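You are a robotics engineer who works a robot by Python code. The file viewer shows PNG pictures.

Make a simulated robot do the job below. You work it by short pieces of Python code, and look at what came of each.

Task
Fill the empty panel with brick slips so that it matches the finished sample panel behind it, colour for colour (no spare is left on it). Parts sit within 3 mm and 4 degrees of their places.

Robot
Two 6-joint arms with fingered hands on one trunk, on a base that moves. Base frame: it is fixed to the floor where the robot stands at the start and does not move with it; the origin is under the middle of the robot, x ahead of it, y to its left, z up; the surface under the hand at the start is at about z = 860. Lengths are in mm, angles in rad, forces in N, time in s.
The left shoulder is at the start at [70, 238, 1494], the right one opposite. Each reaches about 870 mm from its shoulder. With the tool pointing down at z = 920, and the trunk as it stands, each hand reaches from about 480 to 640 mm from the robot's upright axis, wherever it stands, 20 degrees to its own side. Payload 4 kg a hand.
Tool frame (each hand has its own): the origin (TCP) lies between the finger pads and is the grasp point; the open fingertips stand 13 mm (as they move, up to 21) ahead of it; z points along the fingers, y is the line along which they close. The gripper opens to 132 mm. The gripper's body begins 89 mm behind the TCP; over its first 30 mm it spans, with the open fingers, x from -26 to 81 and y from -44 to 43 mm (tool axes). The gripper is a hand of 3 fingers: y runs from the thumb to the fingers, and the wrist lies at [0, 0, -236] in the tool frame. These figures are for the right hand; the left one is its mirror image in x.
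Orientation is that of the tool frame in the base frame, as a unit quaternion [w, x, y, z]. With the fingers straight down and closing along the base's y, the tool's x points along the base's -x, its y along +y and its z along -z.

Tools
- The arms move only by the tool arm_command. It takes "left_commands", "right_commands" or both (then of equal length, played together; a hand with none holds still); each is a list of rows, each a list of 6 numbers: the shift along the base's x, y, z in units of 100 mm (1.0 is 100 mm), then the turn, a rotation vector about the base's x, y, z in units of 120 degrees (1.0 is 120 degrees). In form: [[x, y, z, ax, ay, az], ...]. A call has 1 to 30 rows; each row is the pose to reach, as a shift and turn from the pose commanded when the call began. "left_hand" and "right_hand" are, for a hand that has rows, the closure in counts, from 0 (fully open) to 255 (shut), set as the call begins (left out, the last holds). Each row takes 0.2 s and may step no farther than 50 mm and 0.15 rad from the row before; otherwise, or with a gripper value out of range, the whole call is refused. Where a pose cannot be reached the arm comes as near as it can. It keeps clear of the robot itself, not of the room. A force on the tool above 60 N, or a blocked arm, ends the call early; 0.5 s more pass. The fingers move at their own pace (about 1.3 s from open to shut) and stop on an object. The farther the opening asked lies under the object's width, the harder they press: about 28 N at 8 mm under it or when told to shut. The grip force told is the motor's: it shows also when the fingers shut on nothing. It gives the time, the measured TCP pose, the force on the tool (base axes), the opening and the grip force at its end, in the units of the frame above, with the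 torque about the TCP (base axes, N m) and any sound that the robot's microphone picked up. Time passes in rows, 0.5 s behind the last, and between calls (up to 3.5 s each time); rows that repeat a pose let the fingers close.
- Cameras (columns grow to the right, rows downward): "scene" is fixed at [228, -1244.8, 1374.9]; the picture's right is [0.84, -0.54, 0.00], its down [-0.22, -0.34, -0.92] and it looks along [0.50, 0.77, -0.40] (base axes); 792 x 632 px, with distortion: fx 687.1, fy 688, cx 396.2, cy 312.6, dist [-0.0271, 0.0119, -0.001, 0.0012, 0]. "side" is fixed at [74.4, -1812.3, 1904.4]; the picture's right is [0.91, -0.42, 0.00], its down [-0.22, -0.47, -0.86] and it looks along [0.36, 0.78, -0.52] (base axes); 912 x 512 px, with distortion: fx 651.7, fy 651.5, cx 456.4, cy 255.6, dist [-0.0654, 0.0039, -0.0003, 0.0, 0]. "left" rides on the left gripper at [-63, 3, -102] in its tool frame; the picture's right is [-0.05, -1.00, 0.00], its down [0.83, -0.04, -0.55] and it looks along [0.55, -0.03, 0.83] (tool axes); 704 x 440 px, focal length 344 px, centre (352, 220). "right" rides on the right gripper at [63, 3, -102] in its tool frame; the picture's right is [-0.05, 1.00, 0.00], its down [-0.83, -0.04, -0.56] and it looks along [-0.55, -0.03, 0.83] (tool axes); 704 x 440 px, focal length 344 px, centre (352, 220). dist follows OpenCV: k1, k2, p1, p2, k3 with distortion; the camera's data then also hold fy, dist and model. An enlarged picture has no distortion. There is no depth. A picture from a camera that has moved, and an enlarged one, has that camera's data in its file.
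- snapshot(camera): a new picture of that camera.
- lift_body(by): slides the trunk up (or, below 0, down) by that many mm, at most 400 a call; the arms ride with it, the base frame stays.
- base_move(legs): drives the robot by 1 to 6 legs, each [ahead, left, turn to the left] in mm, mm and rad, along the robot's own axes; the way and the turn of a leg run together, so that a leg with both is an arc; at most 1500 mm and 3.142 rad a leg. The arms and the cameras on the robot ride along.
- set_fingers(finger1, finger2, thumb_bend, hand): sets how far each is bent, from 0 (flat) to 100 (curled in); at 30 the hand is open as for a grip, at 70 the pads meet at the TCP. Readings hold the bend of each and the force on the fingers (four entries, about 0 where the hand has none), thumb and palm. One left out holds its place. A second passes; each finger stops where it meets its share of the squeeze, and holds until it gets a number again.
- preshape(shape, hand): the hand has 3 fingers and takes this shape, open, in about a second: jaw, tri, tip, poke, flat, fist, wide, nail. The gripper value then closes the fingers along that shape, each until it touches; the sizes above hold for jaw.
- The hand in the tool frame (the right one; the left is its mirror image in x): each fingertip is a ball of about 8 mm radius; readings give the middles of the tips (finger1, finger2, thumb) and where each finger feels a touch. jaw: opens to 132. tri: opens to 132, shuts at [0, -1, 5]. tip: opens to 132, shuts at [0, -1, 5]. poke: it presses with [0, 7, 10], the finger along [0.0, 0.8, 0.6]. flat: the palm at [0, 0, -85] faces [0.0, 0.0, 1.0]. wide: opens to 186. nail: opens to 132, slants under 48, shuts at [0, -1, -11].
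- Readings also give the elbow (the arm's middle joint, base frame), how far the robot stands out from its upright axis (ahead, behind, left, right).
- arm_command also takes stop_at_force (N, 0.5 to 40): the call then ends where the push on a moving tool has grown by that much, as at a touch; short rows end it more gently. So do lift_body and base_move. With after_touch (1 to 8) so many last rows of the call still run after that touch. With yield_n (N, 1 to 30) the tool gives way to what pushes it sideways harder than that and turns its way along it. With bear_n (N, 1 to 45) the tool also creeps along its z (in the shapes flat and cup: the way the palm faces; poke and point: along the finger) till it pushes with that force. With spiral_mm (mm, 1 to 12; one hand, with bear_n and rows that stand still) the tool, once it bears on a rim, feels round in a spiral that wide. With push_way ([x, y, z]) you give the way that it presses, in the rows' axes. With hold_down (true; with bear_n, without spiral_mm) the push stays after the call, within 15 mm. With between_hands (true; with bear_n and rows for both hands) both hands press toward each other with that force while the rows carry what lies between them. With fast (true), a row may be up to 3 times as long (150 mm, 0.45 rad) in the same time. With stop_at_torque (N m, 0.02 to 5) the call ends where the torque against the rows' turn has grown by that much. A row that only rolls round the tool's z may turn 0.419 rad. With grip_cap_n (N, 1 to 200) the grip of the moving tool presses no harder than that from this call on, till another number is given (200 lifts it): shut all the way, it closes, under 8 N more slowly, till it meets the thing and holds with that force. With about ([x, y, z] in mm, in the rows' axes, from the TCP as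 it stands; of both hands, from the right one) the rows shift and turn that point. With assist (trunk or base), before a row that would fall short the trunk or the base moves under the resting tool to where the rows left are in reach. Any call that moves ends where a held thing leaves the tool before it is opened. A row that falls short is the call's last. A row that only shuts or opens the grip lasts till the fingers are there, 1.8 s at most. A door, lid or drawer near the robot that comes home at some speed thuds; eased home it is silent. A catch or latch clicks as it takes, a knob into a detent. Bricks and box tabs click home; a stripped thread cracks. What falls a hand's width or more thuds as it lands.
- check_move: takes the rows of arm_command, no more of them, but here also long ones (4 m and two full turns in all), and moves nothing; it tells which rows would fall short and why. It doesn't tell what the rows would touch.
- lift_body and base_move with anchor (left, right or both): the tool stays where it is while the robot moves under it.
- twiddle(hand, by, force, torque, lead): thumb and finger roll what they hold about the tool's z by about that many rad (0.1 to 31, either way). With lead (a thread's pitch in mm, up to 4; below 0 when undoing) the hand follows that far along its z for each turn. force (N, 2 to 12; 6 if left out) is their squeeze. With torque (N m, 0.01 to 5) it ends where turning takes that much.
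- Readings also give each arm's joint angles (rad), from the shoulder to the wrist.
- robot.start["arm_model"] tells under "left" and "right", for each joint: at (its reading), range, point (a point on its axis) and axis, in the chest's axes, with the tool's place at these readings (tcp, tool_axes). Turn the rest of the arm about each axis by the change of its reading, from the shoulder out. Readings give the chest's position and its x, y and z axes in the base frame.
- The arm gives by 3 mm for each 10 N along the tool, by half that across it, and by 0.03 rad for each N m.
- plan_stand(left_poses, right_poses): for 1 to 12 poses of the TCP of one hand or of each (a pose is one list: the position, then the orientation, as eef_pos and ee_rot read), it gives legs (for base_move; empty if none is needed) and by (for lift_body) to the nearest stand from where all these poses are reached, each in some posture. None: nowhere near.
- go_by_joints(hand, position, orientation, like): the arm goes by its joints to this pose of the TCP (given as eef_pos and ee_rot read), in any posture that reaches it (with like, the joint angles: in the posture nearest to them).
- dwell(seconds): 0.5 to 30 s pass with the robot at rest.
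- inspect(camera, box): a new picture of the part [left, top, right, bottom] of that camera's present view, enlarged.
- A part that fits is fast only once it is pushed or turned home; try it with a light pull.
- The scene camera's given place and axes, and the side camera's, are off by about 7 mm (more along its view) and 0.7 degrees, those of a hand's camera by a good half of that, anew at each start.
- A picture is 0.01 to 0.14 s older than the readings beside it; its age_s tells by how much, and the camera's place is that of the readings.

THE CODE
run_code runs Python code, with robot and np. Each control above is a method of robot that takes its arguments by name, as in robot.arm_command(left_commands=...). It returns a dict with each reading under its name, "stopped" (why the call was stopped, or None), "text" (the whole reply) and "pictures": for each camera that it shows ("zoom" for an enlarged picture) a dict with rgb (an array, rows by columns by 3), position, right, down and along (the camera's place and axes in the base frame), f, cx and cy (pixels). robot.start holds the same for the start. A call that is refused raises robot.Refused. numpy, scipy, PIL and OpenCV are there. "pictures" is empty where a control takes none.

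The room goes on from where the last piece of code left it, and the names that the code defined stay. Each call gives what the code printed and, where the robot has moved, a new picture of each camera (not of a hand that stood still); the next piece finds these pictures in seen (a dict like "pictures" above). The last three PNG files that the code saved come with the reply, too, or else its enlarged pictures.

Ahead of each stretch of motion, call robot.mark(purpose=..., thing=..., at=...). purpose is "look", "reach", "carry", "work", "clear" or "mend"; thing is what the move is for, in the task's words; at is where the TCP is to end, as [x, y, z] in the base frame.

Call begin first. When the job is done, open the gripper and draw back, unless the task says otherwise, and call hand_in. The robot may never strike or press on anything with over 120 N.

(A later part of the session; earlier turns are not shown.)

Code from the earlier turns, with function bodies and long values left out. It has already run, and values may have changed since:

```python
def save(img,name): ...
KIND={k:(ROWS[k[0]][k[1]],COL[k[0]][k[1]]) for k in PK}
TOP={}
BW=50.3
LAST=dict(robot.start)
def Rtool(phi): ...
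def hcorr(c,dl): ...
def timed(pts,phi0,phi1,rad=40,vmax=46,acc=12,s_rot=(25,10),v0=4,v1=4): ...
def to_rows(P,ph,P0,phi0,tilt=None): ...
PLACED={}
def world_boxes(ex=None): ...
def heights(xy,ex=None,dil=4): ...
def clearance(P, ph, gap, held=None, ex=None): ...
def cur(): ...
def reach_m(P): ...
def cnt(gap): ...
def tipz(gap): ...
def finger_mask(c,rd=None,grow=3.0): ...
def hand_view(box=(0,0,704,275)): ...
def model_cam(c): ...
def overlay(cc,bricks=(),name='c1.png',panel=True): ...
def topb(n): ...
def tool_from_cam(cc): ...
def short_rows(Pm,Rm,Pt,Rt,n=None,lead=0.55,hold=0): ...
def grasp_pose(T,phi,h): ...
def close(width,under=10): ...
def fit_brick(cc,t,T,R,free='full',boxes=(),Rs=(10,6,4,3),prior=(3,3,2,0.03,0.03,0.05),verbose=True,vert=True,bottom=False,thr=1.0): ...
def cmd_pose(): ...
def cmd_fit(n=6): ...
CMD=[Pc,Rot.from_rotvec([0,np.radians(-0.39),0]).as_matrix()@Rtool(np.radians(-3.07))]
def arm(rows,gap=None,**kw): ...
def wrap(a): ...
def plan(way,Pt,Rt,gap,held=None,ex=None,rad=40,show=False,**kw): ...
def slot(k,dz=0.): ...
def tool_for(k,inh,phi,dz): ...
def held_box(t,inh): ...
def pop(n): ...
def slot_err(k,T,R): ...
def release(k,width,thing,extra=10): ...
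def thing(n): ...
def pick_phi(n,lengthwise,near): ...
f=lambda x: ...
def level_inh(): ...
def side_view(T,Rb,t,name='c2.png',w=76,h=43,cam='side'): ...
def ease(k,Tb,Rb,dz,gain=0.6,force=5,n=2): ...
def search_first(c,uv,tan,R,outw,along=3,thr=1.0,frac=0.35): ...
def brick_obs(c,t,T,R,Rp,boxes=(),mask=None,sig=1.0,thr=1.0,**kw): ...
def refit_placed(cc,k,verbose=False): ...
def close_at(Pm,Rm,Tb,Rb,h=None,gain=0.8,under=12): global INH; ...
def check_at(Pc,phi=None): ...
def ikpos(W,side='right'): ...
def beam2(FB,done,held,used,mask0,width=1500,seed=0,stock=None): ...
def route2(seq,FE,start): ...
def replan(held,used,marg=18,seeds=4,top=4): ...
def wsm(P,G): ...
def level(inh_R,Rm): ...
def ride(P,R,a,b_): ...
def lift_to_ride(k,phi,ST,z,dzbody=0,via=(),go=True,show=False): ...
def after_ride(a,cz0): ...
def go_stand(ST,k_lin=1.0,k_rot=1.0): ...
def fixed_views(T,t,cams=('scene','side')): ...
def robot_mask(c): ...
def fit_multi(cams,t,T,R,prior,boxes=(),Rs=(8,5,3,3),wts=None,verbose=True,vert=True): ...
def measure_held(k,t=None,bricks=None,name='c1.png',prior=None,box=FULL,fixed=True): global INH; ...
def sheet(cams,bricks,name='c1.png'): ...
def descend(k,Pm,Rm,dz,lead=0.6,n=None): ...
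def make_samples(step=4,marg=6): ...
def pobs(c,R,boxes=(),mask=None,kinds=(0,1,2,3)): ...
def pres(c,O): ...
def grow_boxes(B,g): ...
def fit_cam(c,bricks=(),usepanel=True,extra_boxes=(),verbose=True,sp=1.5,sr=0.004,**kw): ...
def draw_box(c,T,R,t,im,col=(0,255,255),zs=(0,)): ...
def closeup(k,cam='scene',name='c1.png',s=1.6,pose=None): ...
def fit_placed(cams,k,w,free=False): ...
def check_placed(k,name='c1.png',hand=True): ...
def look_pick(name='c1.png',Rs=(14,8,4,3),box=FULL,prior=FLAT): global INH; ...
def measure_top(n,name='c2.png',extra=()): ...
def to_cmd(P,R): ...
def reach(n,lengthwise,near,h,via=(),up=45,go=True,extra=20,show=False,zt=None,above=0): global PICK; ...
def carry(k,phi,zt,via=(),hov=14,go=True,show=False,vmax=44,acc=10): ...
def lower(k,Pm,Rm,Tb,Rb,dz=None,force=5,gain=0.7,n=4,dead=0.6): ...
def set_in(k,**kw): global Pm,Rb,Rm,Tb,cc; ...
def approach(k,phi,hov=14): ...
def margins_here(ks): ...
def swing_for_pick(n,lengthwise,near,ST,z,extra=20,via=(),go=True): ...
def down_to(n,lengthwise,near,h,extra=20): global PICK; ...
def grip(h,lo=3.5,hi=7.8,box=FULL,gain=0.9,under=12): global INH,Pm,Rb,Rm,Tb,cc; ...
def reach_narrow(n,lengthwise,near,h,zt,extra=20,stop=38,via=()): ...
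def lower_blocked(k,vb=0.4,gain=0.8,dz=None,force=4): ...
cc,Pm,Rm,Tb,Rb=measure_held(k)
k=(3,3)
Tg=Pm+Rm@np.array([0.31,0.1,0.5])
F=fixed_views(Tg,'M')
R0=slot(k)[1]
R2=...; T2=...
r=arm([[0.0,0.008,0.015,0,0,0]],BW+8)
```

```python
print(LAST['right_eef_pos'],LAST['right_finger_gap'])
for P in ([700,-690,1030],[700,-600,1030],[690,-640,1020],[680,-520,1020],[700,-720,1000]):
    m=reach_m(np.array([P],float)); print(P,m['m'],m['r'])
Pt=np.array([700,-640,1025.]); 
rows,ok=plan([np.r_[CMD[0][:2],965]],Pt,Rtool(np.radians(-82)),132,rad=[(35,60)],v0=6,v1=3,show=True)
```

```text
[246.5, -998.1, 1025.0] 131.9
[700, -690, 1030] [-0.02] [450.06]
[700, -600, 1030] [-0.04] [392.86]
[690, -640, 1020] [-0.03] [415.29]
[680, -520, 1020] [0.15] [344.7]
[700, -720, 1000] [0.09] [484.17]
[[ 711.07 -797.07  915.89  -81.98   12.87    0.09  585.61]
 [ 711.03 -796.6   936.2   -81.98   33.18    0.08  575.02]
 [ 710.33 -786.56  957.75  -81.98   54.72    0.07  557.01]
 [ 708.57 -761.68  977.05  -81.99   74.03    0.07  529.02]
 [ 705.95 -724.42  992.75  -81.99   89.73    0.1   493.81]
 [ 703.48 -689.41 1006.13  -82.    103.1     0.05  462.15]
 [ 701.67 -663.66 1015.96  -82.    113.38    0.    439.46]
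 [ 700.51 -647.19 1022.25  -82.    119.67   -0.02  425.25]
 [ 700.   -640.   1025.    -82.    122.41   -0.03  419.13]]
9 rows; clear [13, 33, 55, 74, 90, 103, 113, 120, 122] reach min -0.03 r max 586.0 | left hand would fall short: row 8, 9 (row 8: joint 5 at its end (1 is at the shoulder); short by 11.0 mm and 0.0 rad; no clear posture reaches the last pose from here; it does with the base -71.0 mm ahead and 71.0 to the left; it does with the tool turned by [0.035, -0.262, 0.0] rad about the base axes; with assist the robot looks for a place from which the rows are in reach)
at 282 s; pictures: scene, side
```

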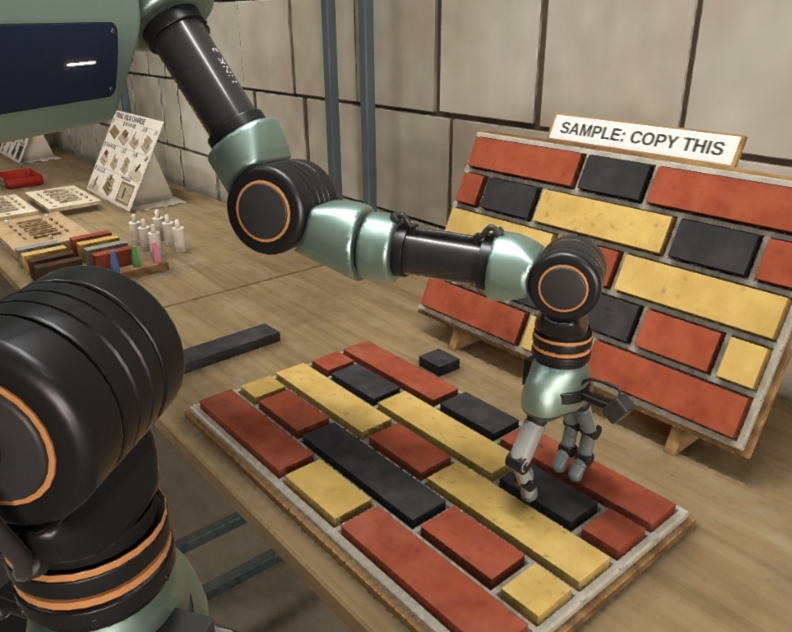

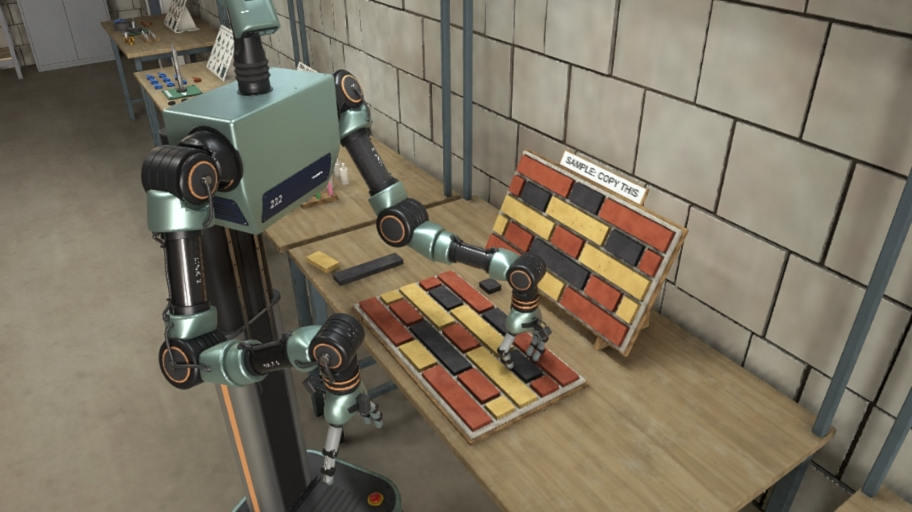

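```python
print([round(float(tipz(g)),1) for g in (58,70,90,110,132)])
Pt=np.array([712,-735,1015.]); 
rows,ok=plan([np.r_[CMD[0][:2],965]],Pt,Rtool(np.radians(-82)),132,rad=[(35,50)],v0=7,v1=3)
if ok:
    robot.mark(purpose='clear',thing='filled panel',at=[float(v) for v in Pt])
    r=arm(rows,132); print(r['left_finger forces'])
```

```text
[4.3, 4.3, 4.3, 4.3, 4.3]
6 rows; clear [15, 40, 71, 93, 106, 112] reach min 0.07 r max 584.0 | every row is in reach
t 283.7 stop None pos [711.9, -733.8, 1015.6] phi -81.89 tilt [-0.38 -0.43] F [-0.1, 0.1, 0.3] T [-0.01, 0.05, 0.02] gap 130.7 grip 0.2
   reading-cmd [-0.1  1.2  0.6] [-0.43  0.38  0.11]
[0.1, 0.1, 0.1, 0.0, 0.0, 0.0]
at 284 s; pictures: scene, left, side
```

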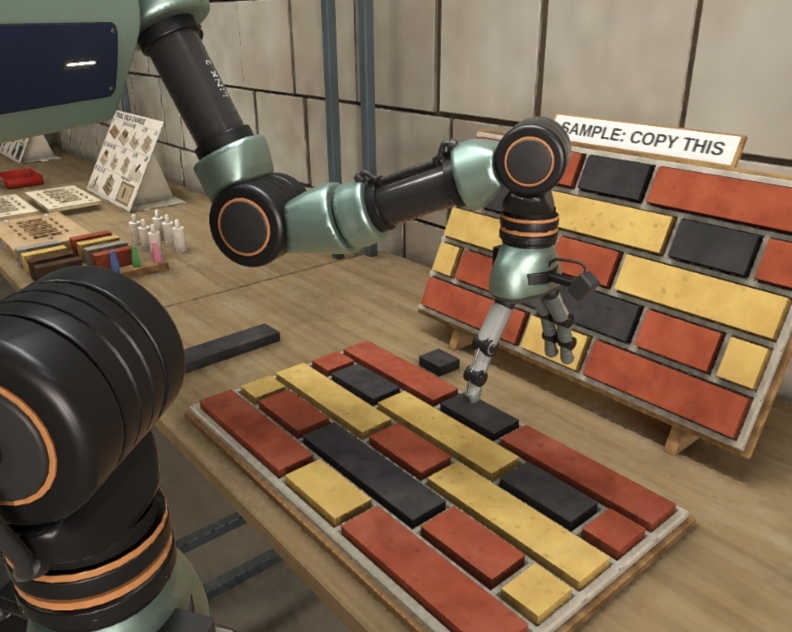

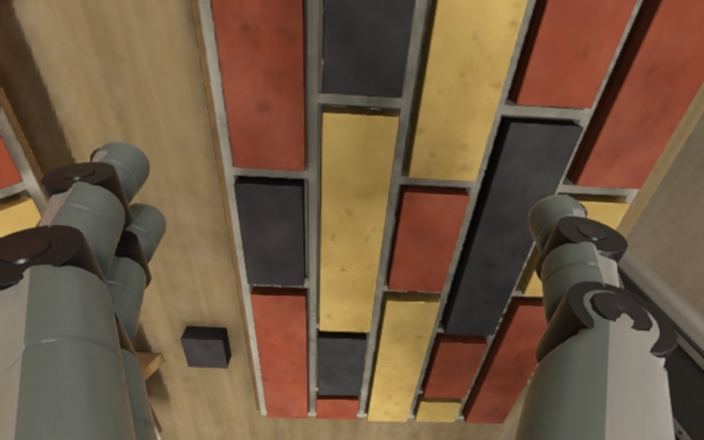

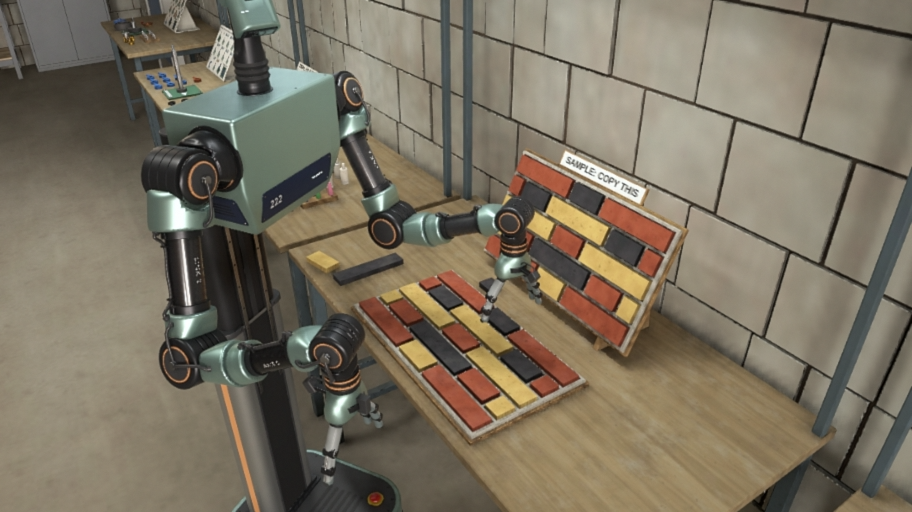

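```python
import io,contextlib
for k in sorted(PLACED):
    t=KIND[k][0]; T,R=slot(k); cams=fixed_views(T,t)
    with contextlib.redirect_stdout(io.StringIO()):
        (Tb_,Rb_),info=fit_placed(cams,k,[1,1]); (Tf,Rf),_=fit_placed(cams,k,[1,1],True)
    e,w=slot_err(k,Tb_,Rb_); e2,w2=slot_err(k,Tf,Rf)
    print(k,KIND[k],'flat',e[:2].round(1),round(w[2],1),info,'| free',e2.round(1),w2.round(1))
# top view from the side camera
T,R=slot((2,1)); 
z=robot.inspect(camera='side',box=[340,255,600,450])['pictures']['zoom']; save(z['rgb'],'c1.png')
z=robot.inspect(camera='side',box=[470,135,710,365])['pictures']['zoom']; save(z['rgb'],'c2.png')
z=robot.inspect(camera='scene',box=[180,320,710,632])['pictures']['zoom']; save(z['rgb'],'c3.png')
```

```text
(0, 0) ('L', 'r') flat [ 0.3 -0.7] -0.0 [(148, 0.11), (167, 0.14)] | free [ 0.2 -0.6 -0.2] [0.3 0.1 0.1]
(0, 1) ('M', 'y') flat [0.7 0.1] 0.3 [(86, 0.11), (108, 0.18)] | free [ 0.7  0.3 -0.3] [-0.   0.3  0.5]
(0, 2) ('L', 'r') flat [-0.1 -0.9] -0.0 [(141, 0.24), (164, 0.15)] | free [-0.1 -0.5 -0.6] [0.1 0.3 0.2]
(1, 0) ('S', 'y') flat [1.  0.9] 0.0 [(44, 0.06), (61, 0.22)] | free [ 1.2  1.  -0.1] [0.  0.5 0.1]
(1, 1) ('M', 'r') flat [-0.8  0. ] 0.1 [(78, 0.08), (91, 0.16)] | free [-0.8  0.4 -0.4] [-0.   0.4  0.4]
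(1, 2) ('L', 'k') flat [ 0.3 -0.9] 0.1 [(182, 0.11), (178, 0.08)] | free [ 0.4 -1.   0. ] [-0.   0.1  0.1]
(1, 3) ('M', 'r') flat [-1.   0.8] 0.1 [(61, 0.37), (79, 0.92)] | free [ 0.9 -0.6  1.7] [-0.2  0.6  0.6]
(1, 4) ('S', 'y') flat [ 0.7 -0.4] 0.5 [(61, 0.19), (69, 0.22)] | free [ 6.7 -8.1  9.8] [ 0.7 -0.8 -0.1]
(2, 0) ('L', 'y') flat [-0.3 -0.6] 0.1 [(160, 0.55), (159, 0.29)] | free [ 1.1 -1.4  0.8] [0.2 0.1 0.1]
(2, 1) ('M', 'r') flat [ 0.6 -0. ] -0.3 [(82, 0.17), (109, 0.24)] | free [ 0.1  0.6 -0.6] [ 0.   0.2 -0.2]
(2, 2) ('L', 'y') flat [ 0.  -0.8] 0.1 [(146, 0.87), (178, 0.38)] | free [ 1.4 -2.2  1.6] [ 0.2 -0.1 -0. ]
(3, 0) ('S', 'r') flat [1.1 0.8] 0.1 [(43, 0.1), (74, 0.32)] | free [ 0.3  1.6 -0.7] [-0.2  0.4  0.4]
(3, 1) ('M', 'k') flat [-0.2 -0.3] 0.9 [(74, 0.11), (117, 0.18)] | free [-0.4 -0.2 -0.2] [0.1 0.1 1. ]
(3, 2) ('L', 'y') flat [-1.  -0.9] 0.0 [(139, 0.26), (159, 0.15)] | free [-0.2 -1.4  0.4] [0.1 0.2 0.2]
(3, 3) ('M', 'k') flat [-0.7 -0.5] -0.2 [(86, 0.19), (106, 0.22)] | free [-1.  -0.3 -0.3] [ 0.3 -0.  -0.3]
(3, 4) ('S', 'r') flat [0.5 0.6] -0.0 [(64, 0.13), (41, 0.09)] | free [ 0.9 -0.1  0.5] [ 0.1  0.3 -0.1]
(4, 0) ('L', 'r') flat [ 0.7 -0.7] 0.1 [(151, 0.12), (138, 0.08)] | free [ 0.5 -0.5 -0.2] [0.2 0.1 0.2]
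(4, 1) ('M', 'k') flat [0.9 0.6] 0.1 [(62, 0.12), (89, 0.22)] | free [ 0.5  0.9 -0.4] [0.2 0.1 0.2]
(4, 2) ('L', 'r') flat [-0.1 -1. ] -0.0 [(134, 0.16), (160, 0.15)] | free [ 0.2 -0.9 -0.2] [0.2 0.3 0.3]
at 284 s; pictures: c1.png, c2.png, c3.png
```

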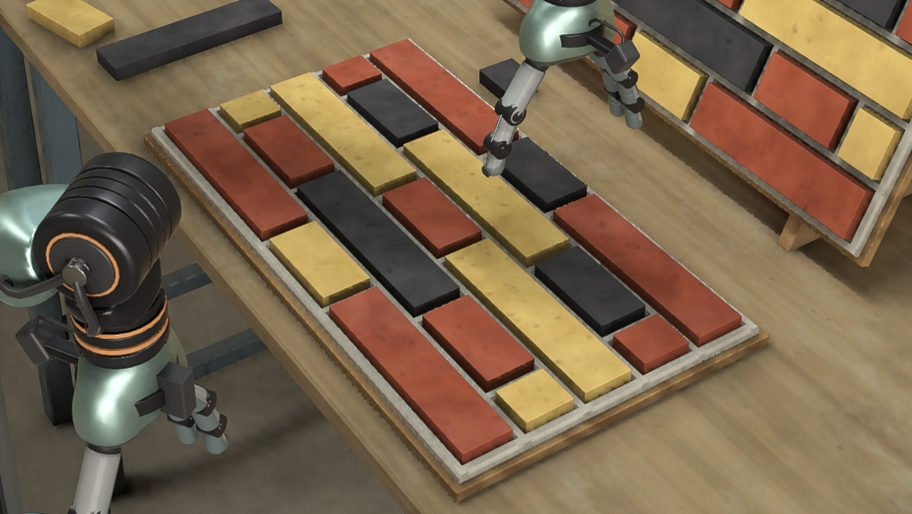

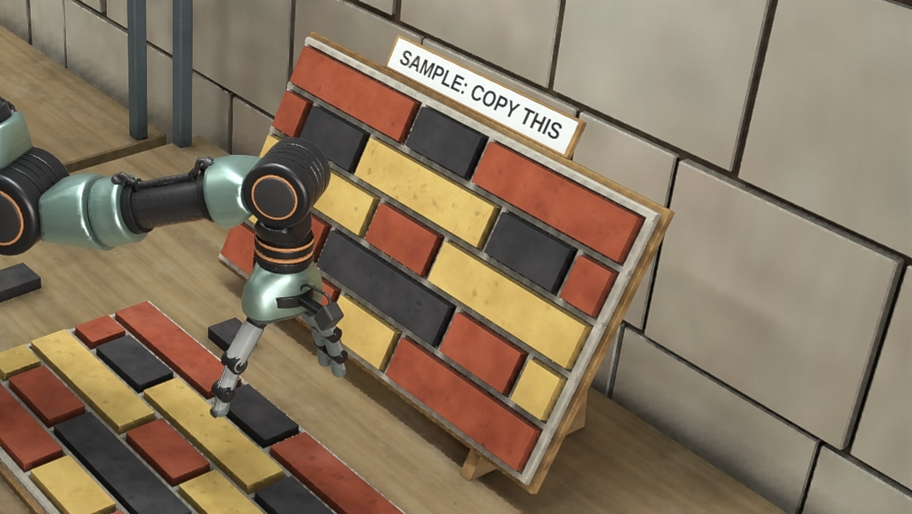

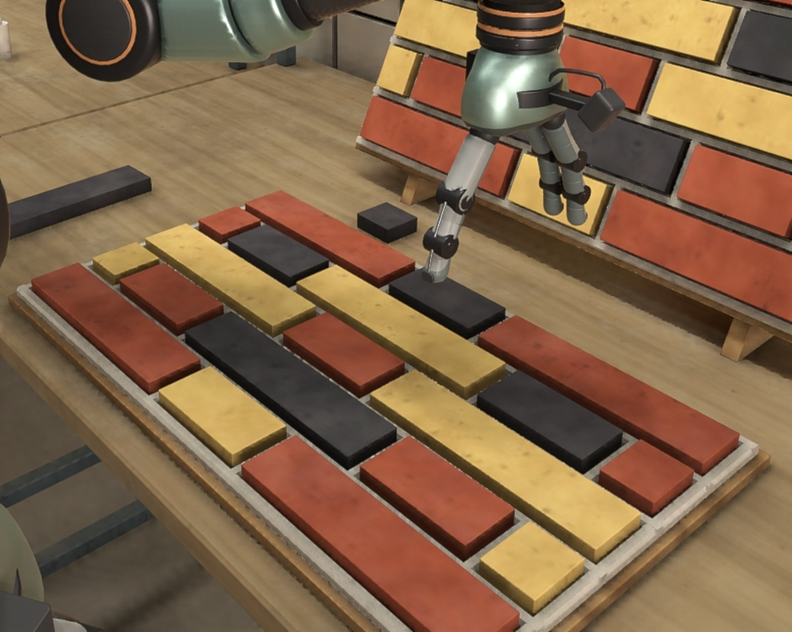

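```python
closeup((1,4),'scene','c1.png',1.8); closeup((1,3),'side','c2.png',2.0); closeup((2,2),'scene','c3.png',1.3)
with contextlib.redirect_stdout(io.StringIO()) as buf:
    for n in ('Lk','My','Sk'):
        old=TOP[n].copy(); measure_top(n,name='tmp.png'); TOP[n]=old
print(buf.getvalue())
closeup((1,4),'scene','c1.png',1.8); closeup((1,3),'side','c2.png',2.0); closeup((2,2),'scene','c3.png',1.3)
```

```text
multi [-0.    0.   -0.01] [-0.    0.   -0.02] n [109, 203] med [0.26, 0.19] sd [0.06 0.08 0.03] [0.01 0.01 0.06]
Lk moved by [-0.2  -0.08 -0.02] 3.53
multi [-0.06 -0.    0.  ] [ 0.   -0.    0.12] n [0, 131] med [None, 0.17] sd [0.08 0.11 0.02] [0.01 0.01 0.15]
My moved by [0.02 0.23 0.  ] 3.39
multi [ 0.05  0.01 -0.  ] [0.   0.   0.33] n [66, 32] med [0.38, 0.43] sd [0.07 0.11 0.02] [0.01 0.01 0.25]
Sk moved by [ 0.06 -0.47 -0.  ] -0.21
at 284 s; pictures: c1.png, c2.png, c3.png
```

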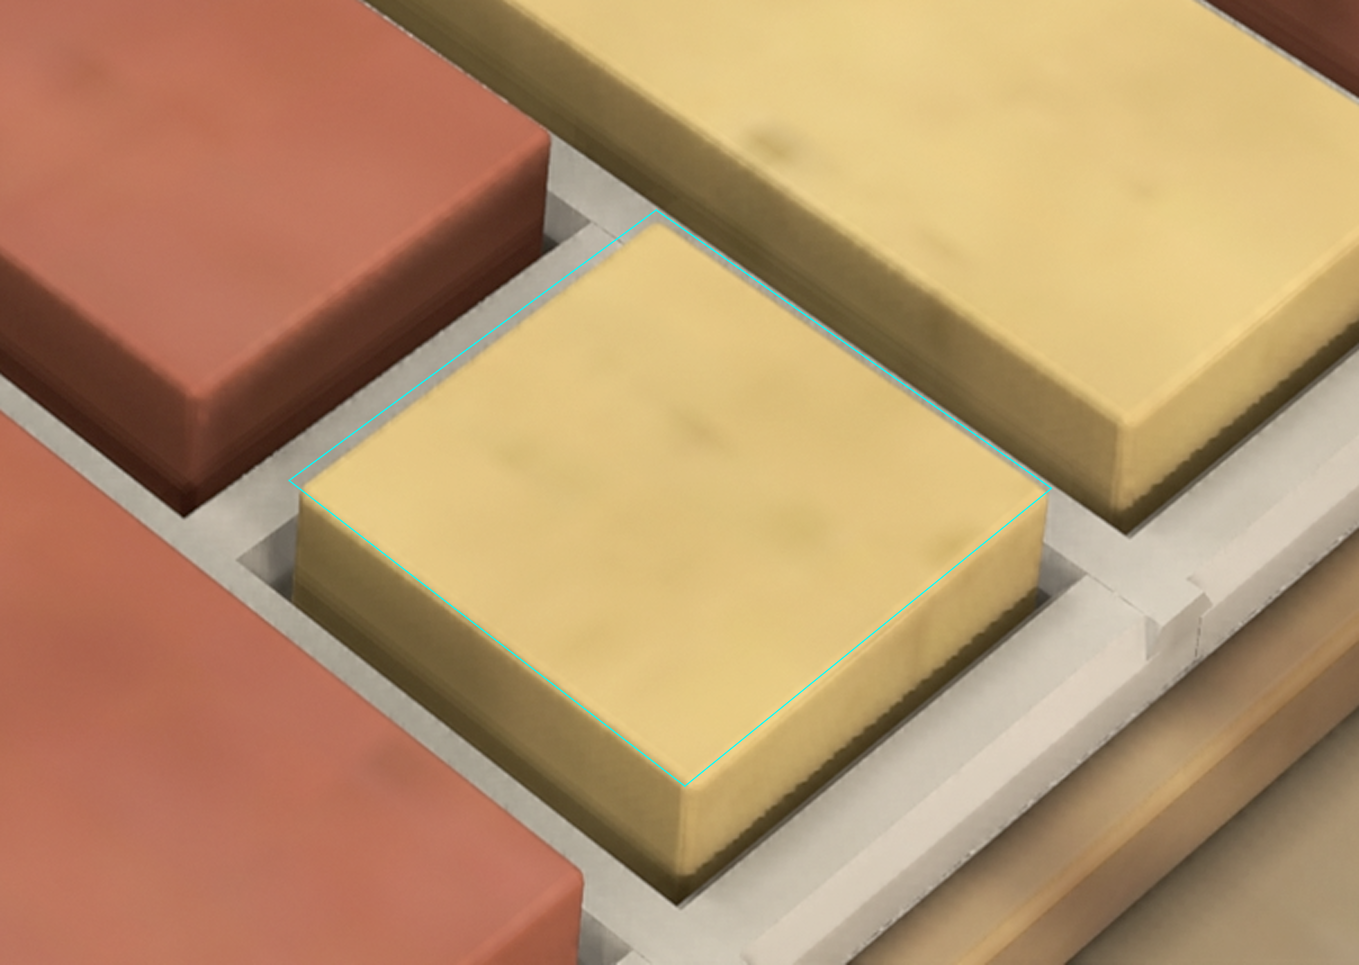

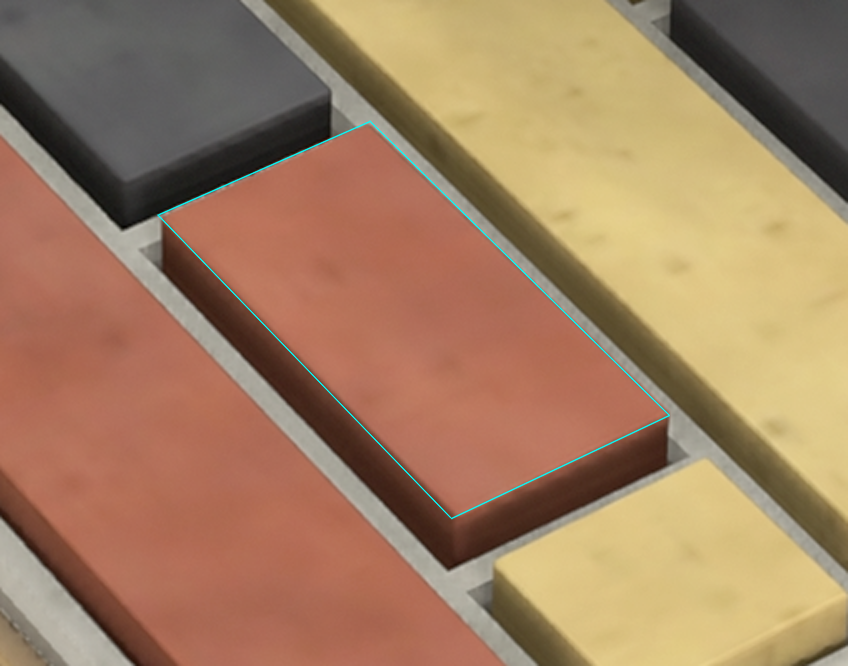

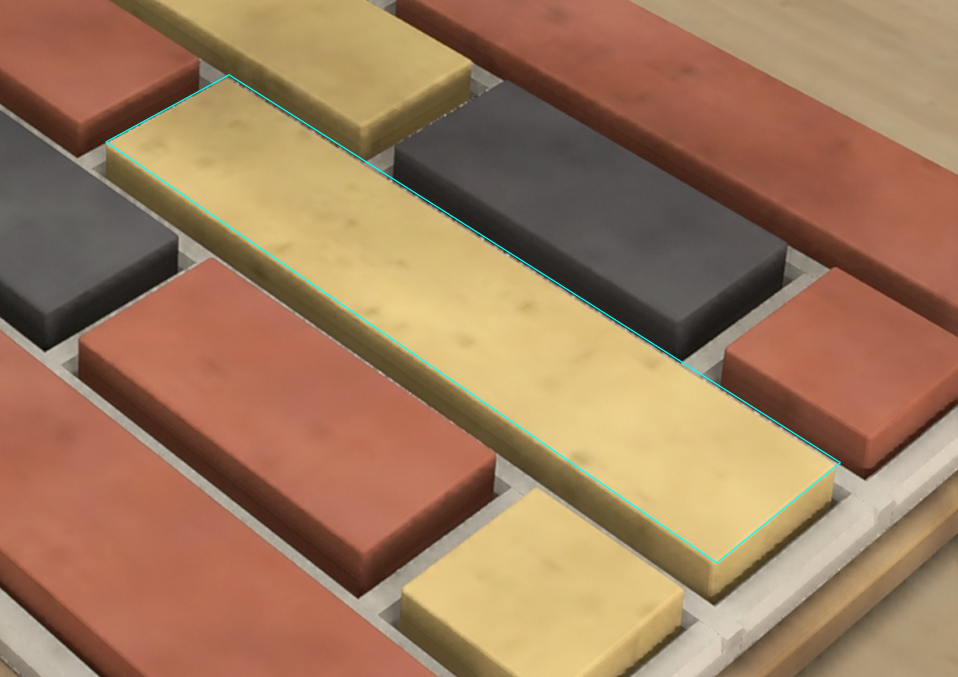

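Request:
hand_in()

```text
Handed in.
```

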